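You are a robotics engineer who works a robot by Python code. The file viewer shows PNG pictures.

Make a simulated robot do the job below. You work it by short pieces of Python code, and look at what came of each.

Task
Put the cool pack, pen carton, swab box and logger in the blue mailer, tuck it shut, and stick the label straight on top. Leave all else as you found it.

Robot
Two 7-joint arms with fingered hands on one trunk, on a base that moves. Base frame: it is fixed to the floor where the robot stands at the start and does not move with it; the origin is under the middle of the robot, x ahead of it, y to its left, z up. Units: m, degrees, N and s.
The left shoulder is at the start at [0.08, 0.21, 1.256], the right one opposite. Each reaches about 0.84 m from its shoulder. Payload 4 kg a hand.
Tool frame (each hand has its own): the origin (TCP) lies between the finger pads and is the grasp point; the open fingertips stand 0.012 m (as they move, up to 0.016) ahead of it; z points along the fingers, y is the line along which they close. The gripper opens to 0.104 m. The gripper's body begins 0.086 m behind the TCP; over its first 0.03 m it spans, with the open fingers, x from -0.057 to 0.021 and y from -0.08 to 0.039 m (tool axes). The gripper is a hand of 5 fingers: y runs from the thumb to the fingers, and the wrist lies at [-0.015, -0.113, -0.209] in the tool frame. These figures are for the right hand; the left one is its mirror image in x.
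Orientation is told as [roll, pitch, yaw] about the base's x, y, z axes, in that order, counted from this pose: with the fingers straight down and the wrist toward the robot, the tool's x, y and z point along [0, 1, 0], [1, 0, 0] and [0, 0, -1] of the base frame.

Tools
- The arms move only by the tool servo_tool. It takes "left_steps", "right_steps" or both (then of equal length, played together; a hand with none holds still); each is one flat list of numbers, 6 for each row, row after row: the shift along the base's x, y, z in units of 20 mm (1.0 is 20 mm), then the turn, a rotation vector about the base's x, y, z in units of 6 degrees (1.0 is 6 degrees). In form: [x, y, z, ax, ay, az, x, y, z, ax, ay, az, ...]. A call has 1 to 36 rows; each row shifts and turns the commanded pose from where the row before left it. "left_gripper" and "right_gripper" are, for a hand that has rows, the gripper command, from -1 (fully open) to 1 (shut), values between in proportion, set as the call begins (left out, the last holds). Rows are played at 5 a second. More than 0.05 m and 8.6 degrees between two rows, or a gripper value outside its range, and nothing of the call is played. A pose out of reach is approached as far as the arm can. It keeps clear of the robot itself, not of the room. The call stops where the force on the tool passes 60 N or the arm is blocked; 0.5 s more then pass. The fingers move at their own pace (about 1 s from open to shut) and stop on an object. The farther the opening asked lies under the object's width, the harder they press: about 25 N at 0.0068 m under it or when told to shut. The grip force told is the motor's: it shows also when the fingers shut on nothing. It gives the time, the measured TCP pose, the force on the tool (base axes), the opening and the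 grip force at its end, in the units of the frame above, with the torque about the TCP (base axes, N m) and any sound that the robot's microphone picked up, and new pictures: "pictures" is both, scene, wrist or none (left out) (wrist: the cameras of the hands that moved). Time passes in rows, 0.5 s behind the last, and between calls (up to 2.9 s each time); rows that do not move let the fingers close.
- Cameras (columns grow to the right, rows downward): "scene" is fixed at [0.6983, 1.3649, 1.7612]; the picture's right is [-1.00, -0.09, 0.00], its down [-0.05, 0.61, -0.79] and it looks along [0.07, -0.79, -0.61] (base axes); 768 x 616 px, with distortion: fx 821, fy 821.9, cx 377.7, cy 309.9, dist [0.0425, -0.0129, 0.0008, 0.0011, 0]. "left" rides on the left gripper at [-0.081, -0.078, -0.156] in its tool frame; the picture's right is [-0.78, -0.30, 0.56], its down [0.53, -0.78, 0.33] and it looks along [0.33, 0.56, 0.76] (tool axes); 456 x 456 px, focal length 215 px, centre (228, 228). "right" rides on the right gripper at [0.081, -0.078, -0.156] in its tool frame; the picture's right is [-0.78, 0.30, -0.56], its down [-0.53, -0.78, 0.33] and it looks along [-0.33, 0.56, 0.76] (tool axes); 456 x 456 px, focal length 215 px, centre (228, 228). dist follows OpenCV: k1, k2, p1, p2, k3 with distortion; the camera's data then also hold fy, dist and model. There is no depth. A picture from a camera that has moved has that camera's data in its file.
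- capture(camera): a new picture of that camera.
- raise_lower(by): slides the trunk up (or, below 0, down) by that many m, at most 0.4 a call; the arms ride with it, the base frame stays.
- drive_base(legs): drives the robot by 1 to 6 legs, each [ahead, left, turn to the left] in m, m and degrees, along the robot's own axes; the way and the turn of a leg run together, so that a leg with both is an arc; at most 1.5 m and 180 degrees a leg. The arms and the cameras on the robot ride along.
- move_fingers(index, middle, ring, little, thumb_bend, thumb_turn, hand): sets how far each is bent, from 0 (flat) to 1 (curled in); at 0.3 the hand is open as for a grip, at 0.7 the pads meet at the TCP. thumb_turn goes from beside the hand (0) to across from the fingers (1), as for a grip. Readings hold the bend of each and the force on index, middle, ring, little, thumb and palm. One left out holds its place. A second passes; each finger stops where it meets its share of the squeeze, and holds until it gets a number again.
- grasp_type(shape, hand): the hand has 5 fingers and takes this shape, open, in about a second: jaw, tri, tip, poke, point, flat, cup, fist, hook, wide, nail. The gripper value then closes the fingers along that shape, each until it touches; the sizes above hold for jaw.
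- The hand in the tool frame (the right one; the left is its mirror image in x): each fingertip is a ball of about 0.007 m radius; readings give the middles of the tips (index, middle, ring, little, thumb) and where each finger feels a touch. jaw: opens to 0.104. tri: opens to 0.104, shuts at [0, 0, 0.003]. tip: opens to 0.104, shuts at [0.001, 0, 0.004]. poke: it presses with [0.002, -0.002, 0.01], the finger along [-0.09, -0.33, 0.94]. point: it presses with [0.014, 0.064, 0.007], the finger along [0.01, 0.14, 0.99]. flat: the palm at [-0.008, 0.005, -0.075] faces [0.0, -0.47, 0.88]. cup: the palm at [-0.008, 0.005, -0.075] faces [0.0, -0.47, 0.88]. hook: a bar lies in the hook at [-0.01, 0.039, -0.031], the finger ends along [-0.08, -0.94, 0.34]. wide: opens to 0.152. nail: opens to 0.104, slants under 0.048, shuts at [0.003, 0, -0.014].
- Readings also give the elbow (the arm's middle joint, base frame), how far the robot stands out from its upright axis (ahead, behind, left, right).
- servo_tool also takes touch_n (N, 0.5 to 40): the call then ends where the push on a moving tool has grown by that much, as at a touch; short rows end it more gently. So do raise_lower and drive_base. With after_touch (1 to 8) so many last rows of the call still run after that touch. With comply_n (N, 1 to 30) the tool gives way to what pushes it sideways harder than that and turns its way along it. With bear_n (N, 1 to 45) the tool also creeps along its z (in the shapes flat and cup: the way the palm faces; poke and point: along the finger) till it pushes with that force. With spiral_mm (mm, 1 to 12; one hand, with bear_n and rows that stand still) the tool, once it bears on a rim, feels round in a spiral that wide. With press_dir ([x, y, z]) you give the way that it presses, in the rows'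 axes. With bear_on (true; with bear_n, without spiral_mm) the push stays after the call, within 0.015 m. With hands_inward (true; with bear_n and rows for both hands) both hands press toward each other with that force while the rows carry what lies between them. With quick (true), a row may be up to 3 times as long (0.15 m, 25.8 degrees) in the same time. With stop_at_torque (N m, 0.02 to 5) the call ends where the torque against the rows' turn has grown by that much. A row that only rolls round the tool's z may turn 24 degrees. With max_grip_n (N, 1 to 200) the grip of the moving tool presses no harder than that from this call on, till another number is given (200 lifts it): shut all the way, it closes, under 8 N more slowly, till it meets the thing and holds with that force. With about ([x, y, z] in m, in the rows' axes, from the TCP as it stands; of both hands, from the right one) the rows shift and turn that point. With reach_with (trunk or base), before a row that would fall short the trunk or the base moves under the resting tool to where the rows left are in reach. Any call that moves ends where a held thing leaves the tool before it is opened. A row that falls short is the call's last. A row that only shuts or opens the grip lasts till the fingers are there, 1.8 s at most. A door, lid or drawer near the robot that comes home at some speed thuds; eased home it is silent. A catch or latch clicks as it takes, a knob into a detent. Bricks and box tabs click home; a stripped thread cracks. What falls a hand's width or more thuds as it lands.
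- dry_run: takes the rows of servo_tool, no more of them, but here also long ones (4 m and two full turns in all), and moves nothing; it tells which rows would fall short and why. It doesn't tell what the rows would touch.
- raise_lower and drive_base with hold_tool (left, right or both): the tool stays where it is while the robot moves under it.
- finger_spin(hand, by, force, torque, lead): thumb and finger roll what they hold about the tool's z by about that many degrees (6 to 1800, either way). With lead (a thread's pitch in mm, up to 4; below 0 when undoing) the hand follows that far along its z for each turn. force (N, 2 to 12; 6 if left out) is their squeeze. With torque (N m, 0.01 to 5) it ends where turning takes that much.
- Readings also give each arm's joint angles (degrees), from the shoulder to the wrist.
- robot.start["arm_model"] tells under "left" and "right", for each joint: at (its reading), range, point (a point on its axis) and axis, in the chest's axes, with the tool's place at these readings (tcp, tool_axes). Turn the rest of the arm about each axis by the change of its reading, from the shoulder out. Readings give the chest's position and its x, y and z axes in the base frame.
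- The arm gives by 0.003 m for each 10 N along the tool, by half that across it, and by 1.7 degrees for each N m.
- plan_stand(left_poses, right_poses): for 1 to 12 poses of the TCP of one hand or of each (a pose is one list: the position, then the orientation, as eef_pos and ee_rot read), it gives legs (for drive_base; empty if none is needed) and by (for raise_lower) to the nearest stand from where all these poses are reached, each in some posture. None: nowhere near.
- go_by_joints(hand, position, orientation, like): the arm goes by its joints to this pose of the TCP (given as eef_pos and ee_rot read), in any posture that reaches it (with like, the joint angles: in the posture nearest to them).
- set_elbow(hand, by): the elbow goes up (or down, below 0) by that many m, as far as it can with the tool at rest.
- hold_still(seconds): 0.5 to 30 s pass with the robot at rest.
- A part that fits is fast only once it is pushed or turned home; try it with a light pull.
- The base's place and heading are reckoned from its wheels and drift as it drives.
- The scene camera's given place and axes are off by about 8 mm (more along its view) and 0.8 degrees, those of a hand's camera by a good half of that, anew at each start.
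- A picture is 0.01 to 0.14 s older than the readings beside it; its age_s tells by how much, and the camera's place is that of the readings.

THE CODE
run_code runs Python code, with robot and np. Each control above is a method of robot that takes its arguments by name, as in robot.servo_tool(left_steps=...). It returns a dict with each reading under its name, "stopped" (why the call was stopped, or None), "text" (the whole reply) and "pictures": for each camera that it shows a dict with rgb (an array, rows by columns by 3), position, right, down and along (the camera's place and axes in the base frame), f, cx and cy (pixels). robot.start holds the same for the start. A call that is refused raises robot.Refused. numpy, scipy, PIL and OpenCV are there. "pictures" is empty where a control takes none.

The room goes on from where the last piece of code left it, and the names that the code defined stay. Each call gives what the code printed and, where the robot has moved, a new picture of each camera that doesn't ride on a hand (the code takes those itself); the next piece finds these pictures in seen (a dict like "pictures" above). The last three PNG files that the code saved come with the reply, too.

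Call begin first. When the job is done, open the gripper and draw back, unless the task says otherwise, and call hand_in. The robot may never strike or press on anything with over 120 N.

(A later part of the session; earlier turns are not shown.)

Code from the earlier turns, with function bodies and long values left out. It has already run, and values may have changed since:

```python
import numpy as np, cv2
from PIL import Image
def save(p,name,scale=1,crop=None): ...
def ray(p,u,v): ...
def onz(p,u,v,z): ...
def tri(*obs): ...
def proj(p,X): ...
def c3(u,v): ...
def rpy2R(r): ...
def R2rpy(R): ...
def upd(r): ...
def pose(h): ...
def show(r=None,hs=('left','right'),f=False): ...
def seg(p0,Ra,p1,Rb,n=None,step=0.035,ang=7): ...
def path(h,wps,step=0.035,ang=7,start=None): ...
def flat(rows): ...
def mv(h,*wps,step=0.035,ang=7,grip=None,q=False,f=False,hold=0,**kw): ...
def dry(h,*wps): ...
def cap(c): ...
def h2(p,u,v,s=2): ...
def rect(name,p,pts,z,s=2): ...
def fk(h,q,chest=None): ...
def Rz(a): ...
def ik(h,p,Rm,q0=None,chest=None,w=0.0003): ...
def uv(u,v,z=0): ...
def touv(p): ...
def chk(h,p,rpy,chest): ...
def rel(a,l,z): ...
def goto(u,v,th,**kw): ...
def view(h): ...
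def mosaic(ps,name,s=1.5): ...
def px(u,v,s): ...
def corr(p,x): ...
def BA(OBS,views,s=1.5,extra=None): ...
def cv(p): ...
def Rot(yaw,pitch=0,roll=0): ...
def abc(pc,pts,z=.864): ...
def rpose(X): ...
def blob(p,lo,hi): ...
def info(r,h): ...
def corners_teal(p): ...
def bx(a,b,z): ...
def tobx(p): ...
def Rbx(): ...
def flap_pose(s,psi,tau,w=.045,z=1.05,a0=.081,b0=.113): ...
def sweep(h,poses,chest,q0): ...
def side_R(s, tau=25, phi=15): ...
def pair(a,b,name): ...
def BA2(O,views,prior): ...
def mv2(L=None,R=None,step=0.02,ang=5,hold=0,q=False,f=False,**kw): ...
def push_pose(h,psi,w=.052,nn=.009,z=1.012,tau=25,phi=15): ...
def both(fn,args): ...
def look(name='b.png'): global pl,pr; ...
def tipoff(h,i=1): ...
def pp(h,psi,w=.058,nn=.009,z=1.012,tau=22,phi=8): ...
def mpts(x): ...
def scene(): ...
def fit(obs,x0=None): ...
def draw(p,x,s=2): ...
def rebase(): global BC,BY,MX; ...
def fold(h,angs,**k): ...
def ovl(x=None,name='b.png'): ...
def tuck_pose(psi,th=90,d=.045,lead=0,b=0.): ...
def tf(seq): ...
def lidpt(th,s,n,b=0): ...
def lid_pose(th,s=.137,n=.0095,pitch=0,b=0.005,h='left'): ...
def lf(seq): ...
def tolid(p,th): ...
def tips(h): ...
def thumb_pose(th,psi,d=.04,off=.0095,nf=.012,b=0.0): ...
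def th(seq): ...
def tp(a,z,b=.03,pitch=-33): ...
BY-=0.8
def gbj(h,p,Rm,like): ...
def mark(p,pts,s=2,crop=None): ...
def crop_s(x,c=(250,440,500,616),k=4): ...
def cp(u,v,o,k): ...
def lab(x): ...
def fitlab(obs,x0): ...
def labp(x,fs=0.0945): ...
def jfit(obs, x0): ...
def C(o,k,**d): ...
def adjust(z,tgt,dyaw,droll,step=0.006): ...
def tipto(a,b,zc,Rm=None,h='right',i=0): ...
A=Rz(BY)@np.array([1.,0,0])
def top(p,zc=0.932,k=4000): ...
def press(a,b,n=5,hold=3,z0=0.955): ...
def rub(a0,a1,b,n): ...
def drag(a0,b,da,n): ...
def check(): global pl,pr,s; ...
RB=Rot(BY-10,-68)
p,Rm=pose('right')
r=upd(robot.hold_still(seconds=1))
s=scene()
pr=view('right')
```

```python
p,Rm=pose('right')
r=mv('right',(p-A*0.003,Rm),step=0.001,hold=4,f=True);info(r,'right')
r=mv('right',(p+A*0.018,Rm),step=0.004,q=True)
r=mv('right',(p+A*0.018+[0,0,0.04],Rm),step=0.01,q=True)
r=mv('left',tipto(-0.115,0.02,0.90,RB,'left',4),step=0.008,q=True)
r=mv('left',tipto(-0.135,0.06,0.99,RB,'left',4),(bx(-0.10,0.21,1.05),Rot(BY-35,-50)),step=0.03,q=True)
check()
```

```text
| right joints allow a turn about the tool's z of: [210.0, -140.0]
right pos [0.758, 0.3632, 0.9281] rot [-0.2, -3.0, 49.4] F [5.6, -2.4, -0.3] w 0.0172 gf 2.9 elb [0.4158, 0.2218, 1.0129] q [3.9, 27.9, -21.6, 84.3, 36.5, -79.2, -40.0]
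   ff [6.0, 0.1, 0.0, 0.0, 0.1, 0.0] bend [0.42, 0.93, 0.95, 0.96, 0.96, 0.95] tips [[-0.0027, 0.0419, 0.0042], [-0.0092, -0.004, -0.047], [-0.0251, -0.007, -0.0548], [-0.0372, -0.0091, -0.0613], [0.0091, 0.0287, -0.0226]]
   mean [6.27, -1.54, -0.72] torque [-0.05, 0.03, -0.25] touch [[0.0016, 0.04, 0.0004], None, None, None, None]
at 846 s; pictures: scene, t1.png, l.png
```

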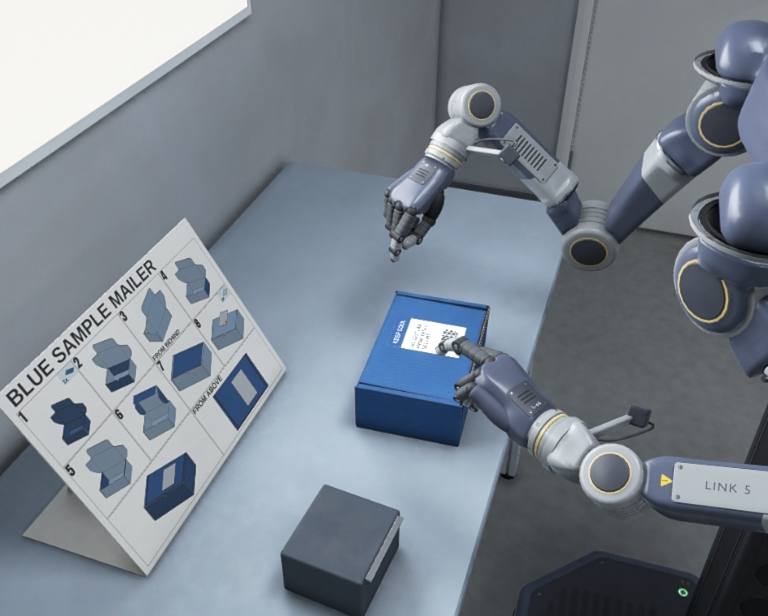

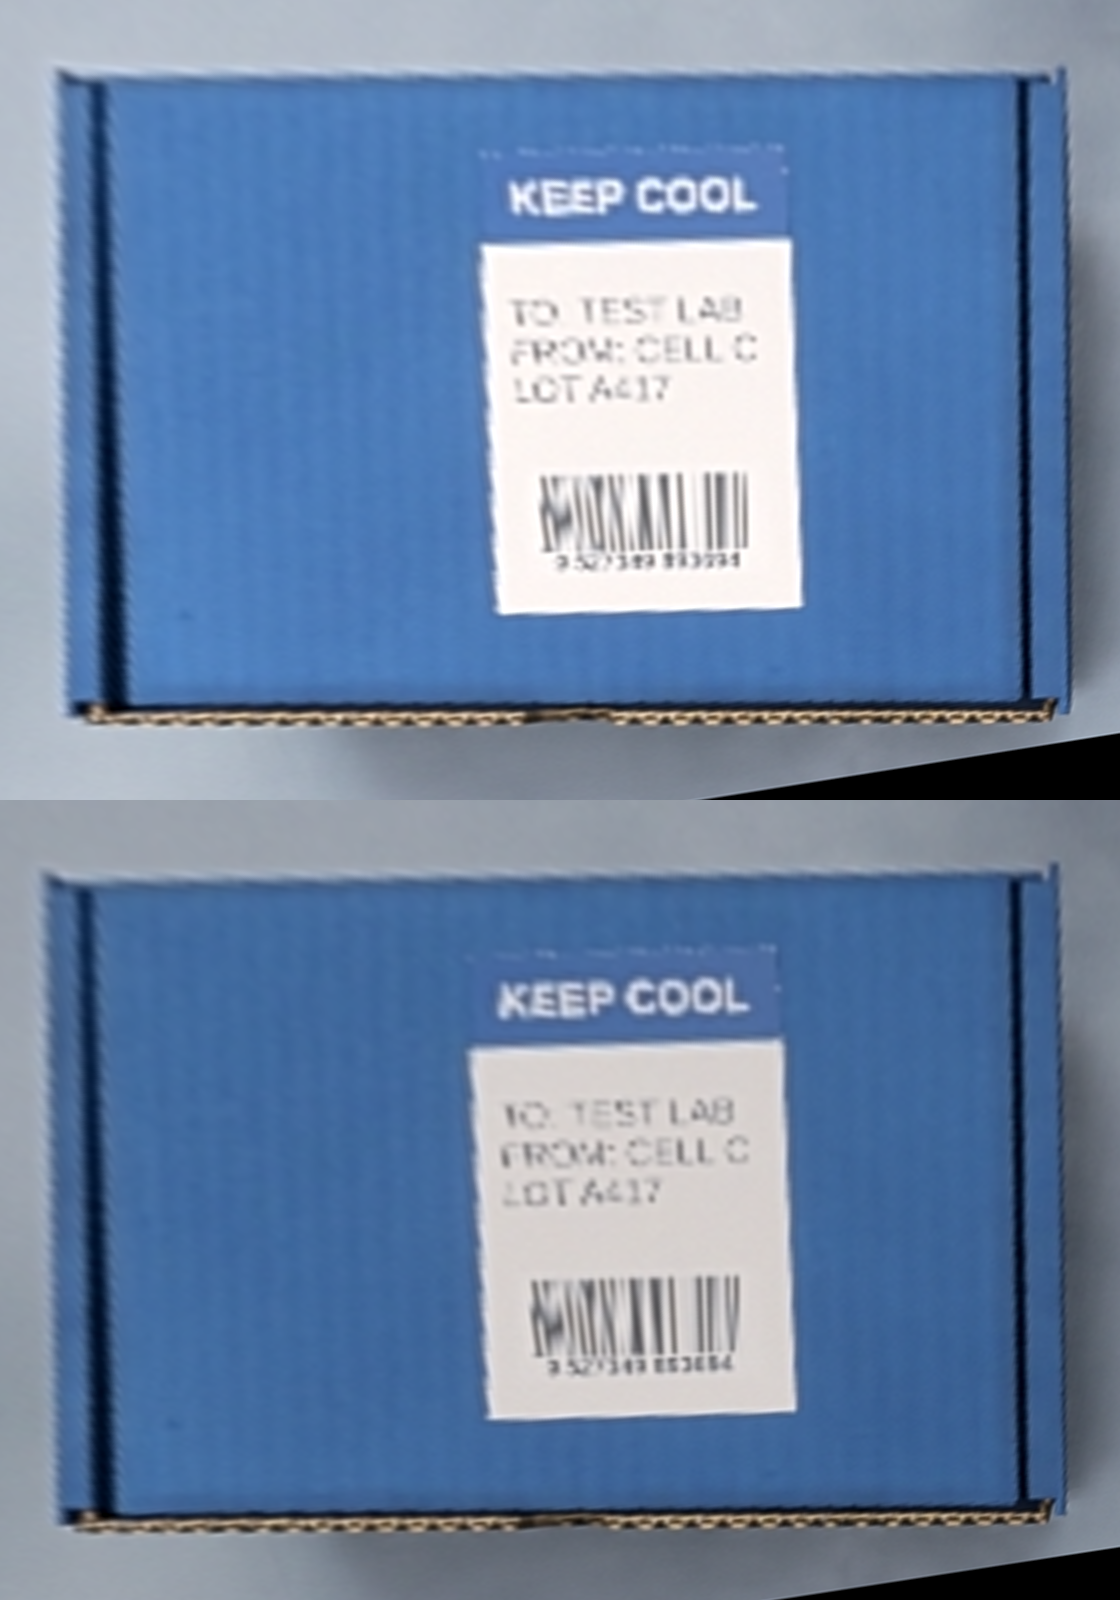

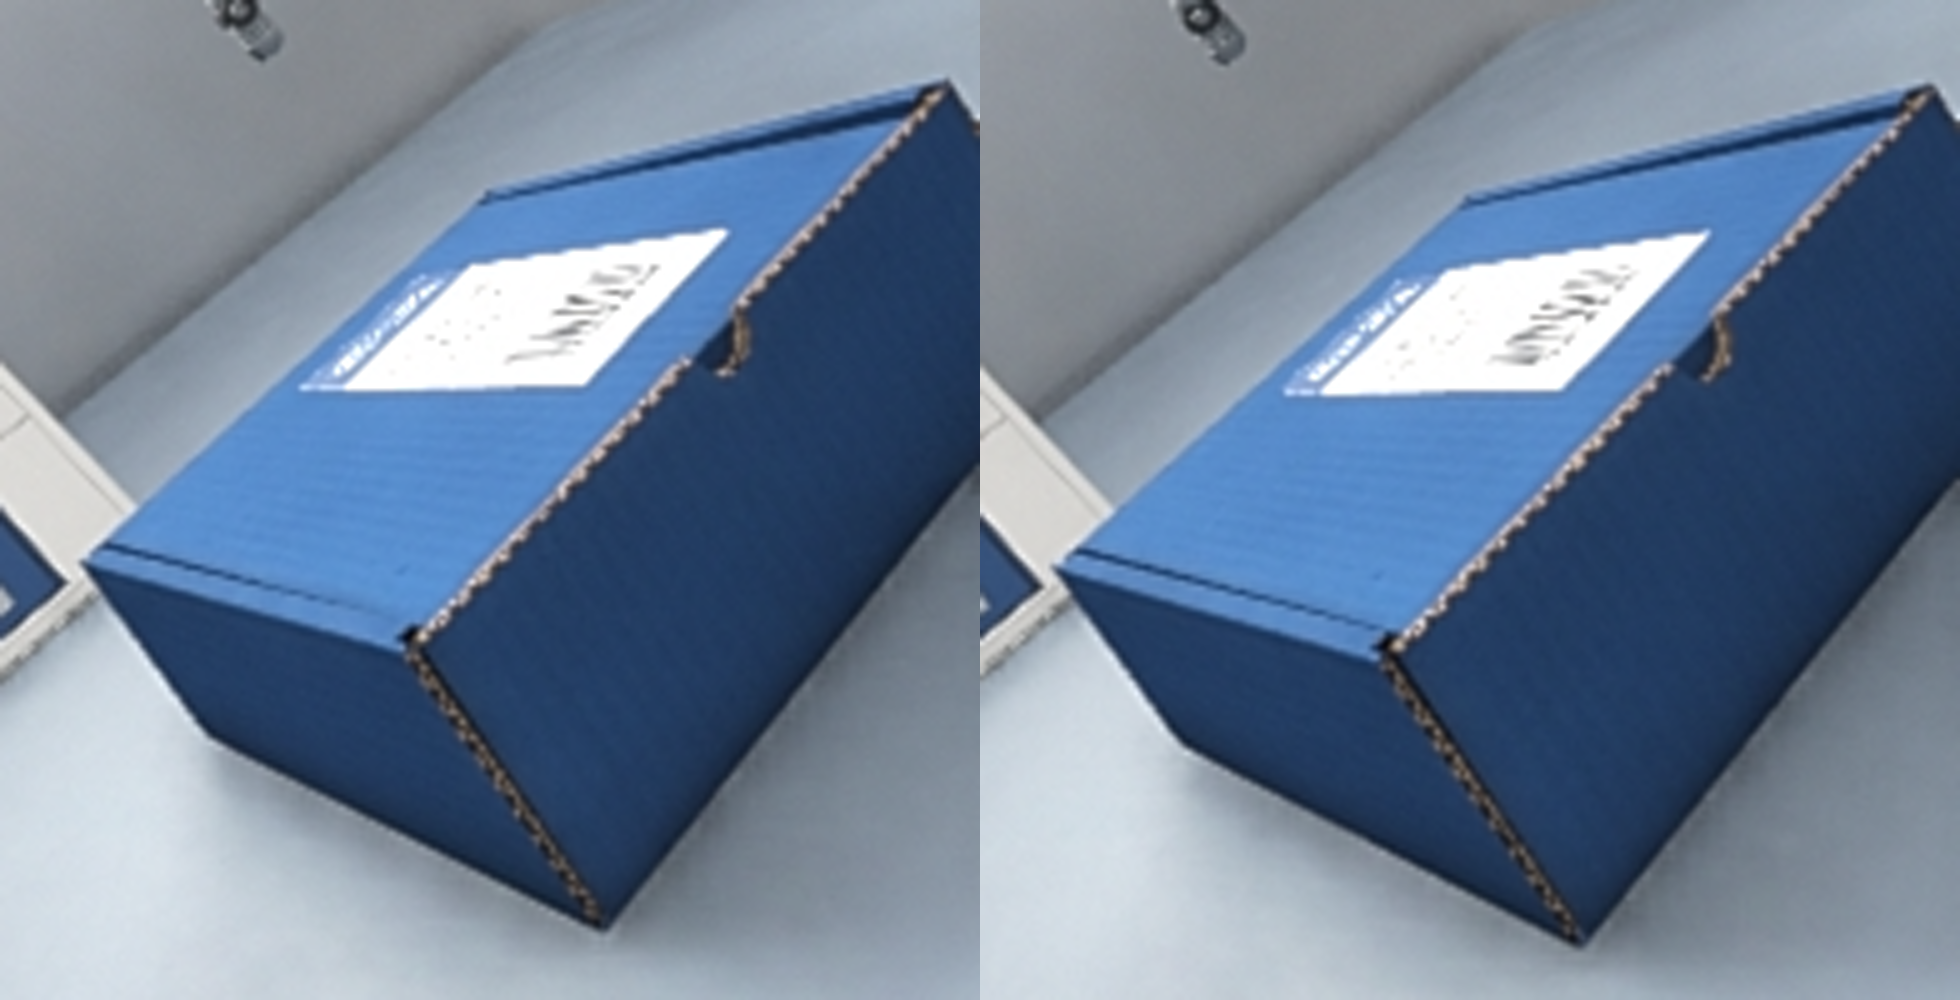

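```python
r=upd(robot.move_fingers(index=0.48,hand='right'));print(r['right_fingertips'])
r=mv('right',tipto(-0.045,-0.015,0.99),step=0.03,q=True)
press(-0.045,-0.015,5,5)
check()
```

```text
[[0.0065, 0.0358, 0.0041], [-0.0092, -0.004, -0.047], [-0.0251, -0.007, -0.0548], [-0.0372, -0.0091, -0.0613], [0.0091, 0.0287, -0.0226]]
(-0.045, -0.015) touch [-0.0443 -0.0155  0.9404] pressed [-0.0469 -0.0174  0.9411] F [-0.56, 0.1, 4.84] [5.4, 0.0, 0.0, 0.0, 0.1, 0.0] None []
at 856 s; pictures: scene, t1.png, l.png
```

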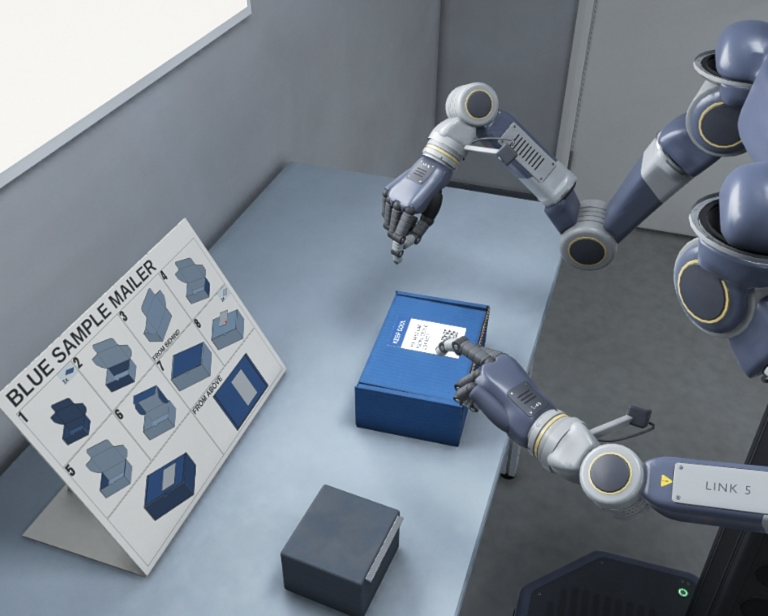

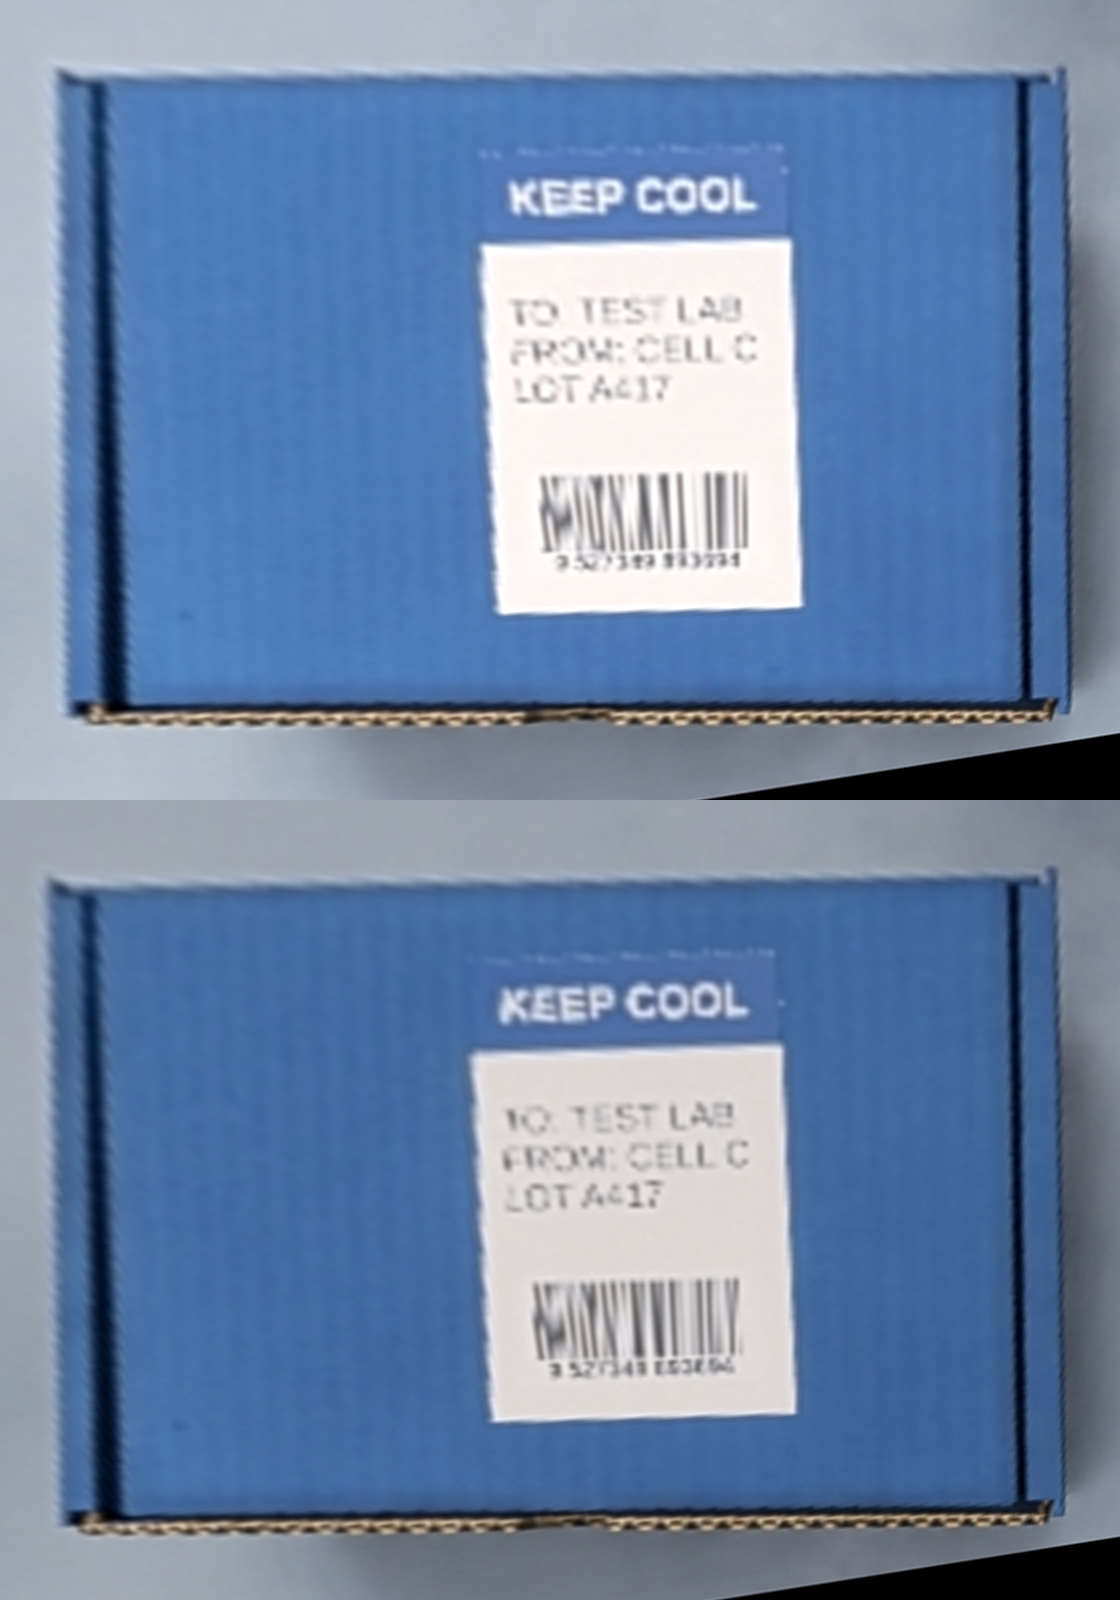

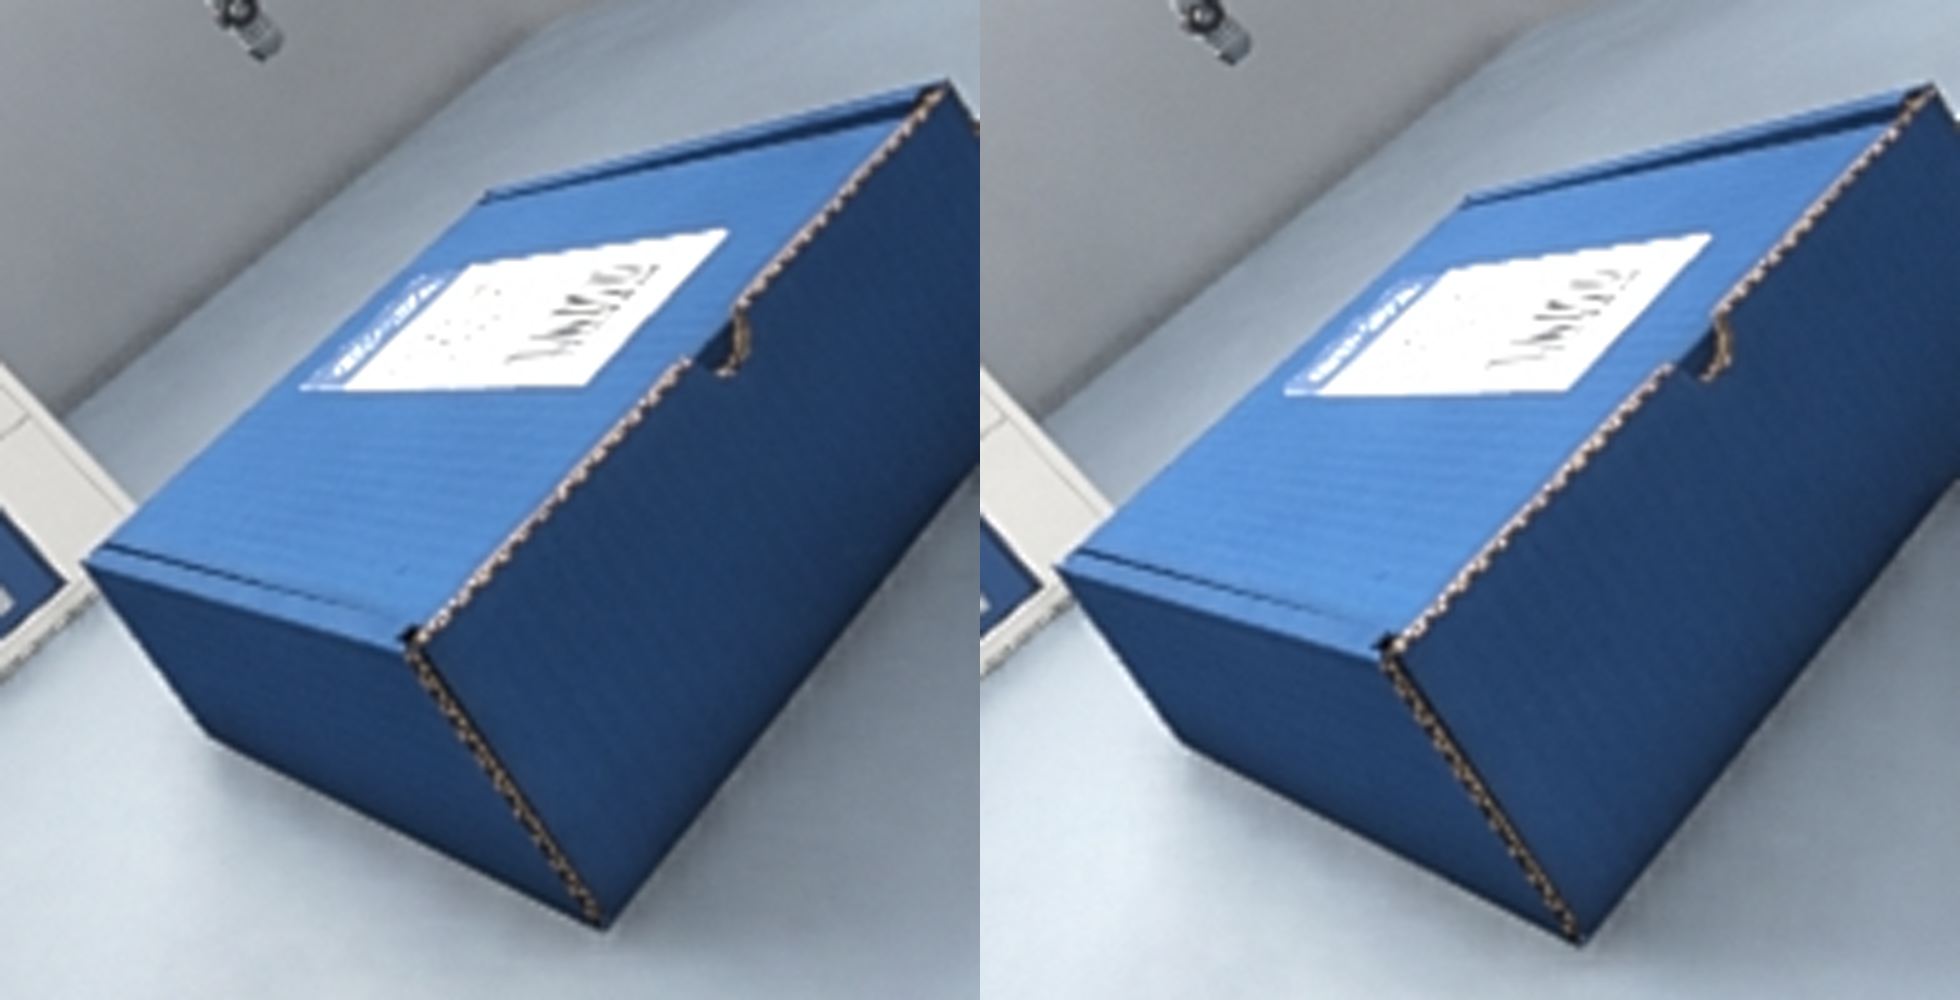

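```python
r=mv('right',(bx(-0.02,-0.25,1.12),Rot(BY+35,-25)),q=True)
r=mv('left',(bx(-0.07,0.25,1.13),Rot(BY-30,-40)),q=True)
for h in('left','right'): upd(robot.grasp_type(shape='jaw',hand=h))
r=upd(robot.servo_tool(left_steps=[0]*30,right_steps=[0]*30,left_gripper=-1,right_gripper=-1))
r=upd(robot.drive_base(legs=[[-0.2,0,0]]));show(r)
r=upd(robot.hold_still(seconds=10));show(r,('left','right'))
s=scene();st=robot.start['pictures']['scene']['rgb']
Image.fromarray(np.hstack([st,s['rgb']])).save('cmp.png');save(s,'a.png',5,(330,250,550,450));look('s1.png')
```

```text
left pos [0.4826, 0.6897, 1.1291] rot [0.2, -40.0, -39.9] F [0.1, 1.1, 0.7] w 0.0976 gf 0.0 elb [0.0458, 0.954, 1.1682] q [-52.3, -66.7, 77.9, 133.9, -69.1, 29.7, 133.0]
right pos [0.4457, 0.1867, 1.12] rot [-0.1, -24.9, 25.4] F [0.1, 0.8, -0.1] w 0.0973 gf 0.1 elb [0.1879, 0.2213, 1.0087] q [33.3, 27.0, 5.8, 117.6, 60.1, -106.5, -36.7]
left pos [0.4825, 0.6893, 1.1296] rot [0.1, -40.0, -39.8] F [0.6, -0.3, -0.1] w 0.0976 gf 0.1 elb [0.0458, 0.954, 1.1682] q [-52.3, -66.7, 77.9, 133.8, -69.0, 29.7, 133.0]
right pos [0.4483, 0.1859, 1.1193] rot [0.1, -24.9, 25.5] F [-0.6, -0.6, 0.4] w 0.0973 gf 0.2 elb [0.1906, 0.2214, 1.0063] q [33.3, 27.0, 5.8, 117.6, 60.1, -106.5, -36.7]
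at 875 s; pictures: scene, cmp.png, a.png, s1.png
```

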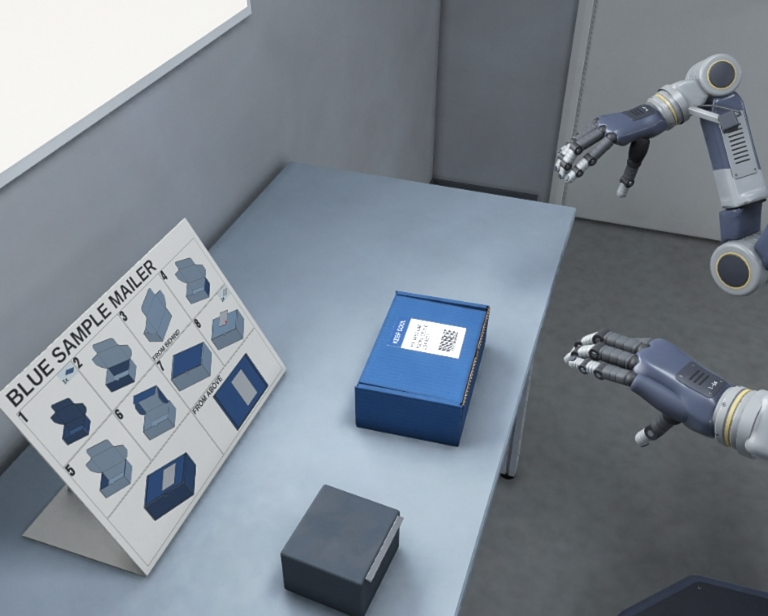

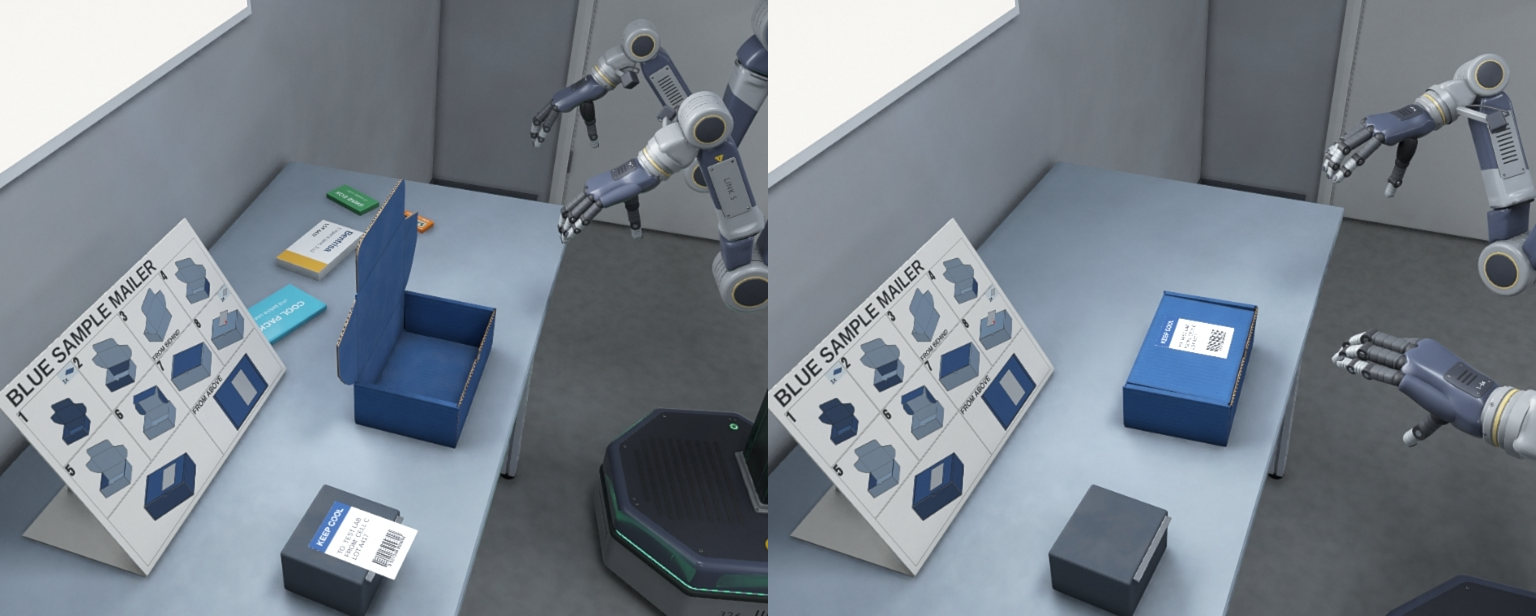

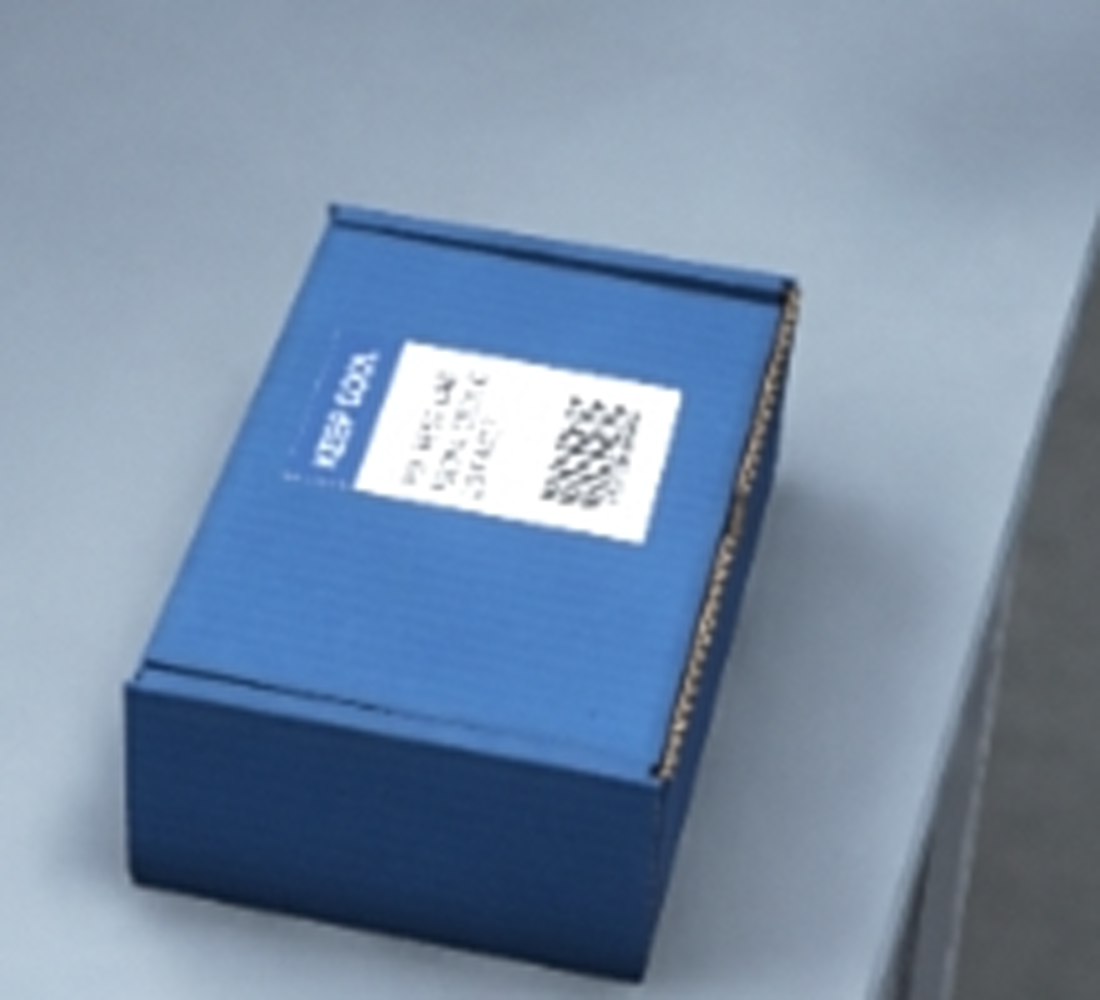

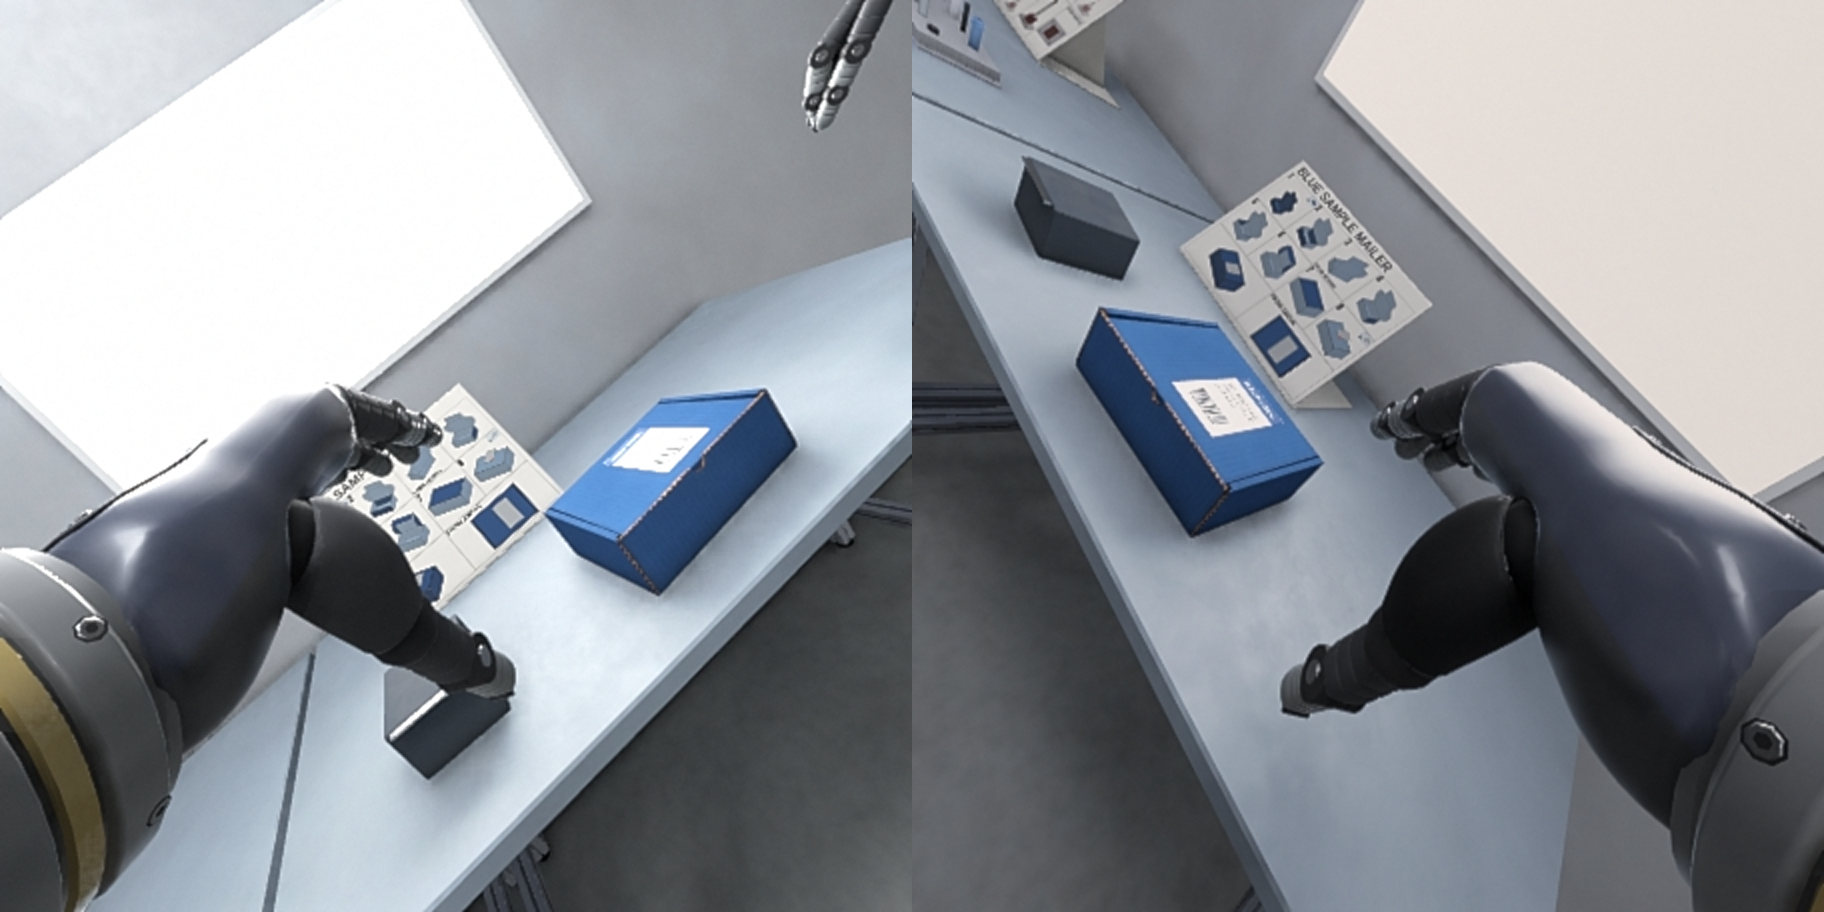

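Request:
hand_in()

```text
Handed in.
```

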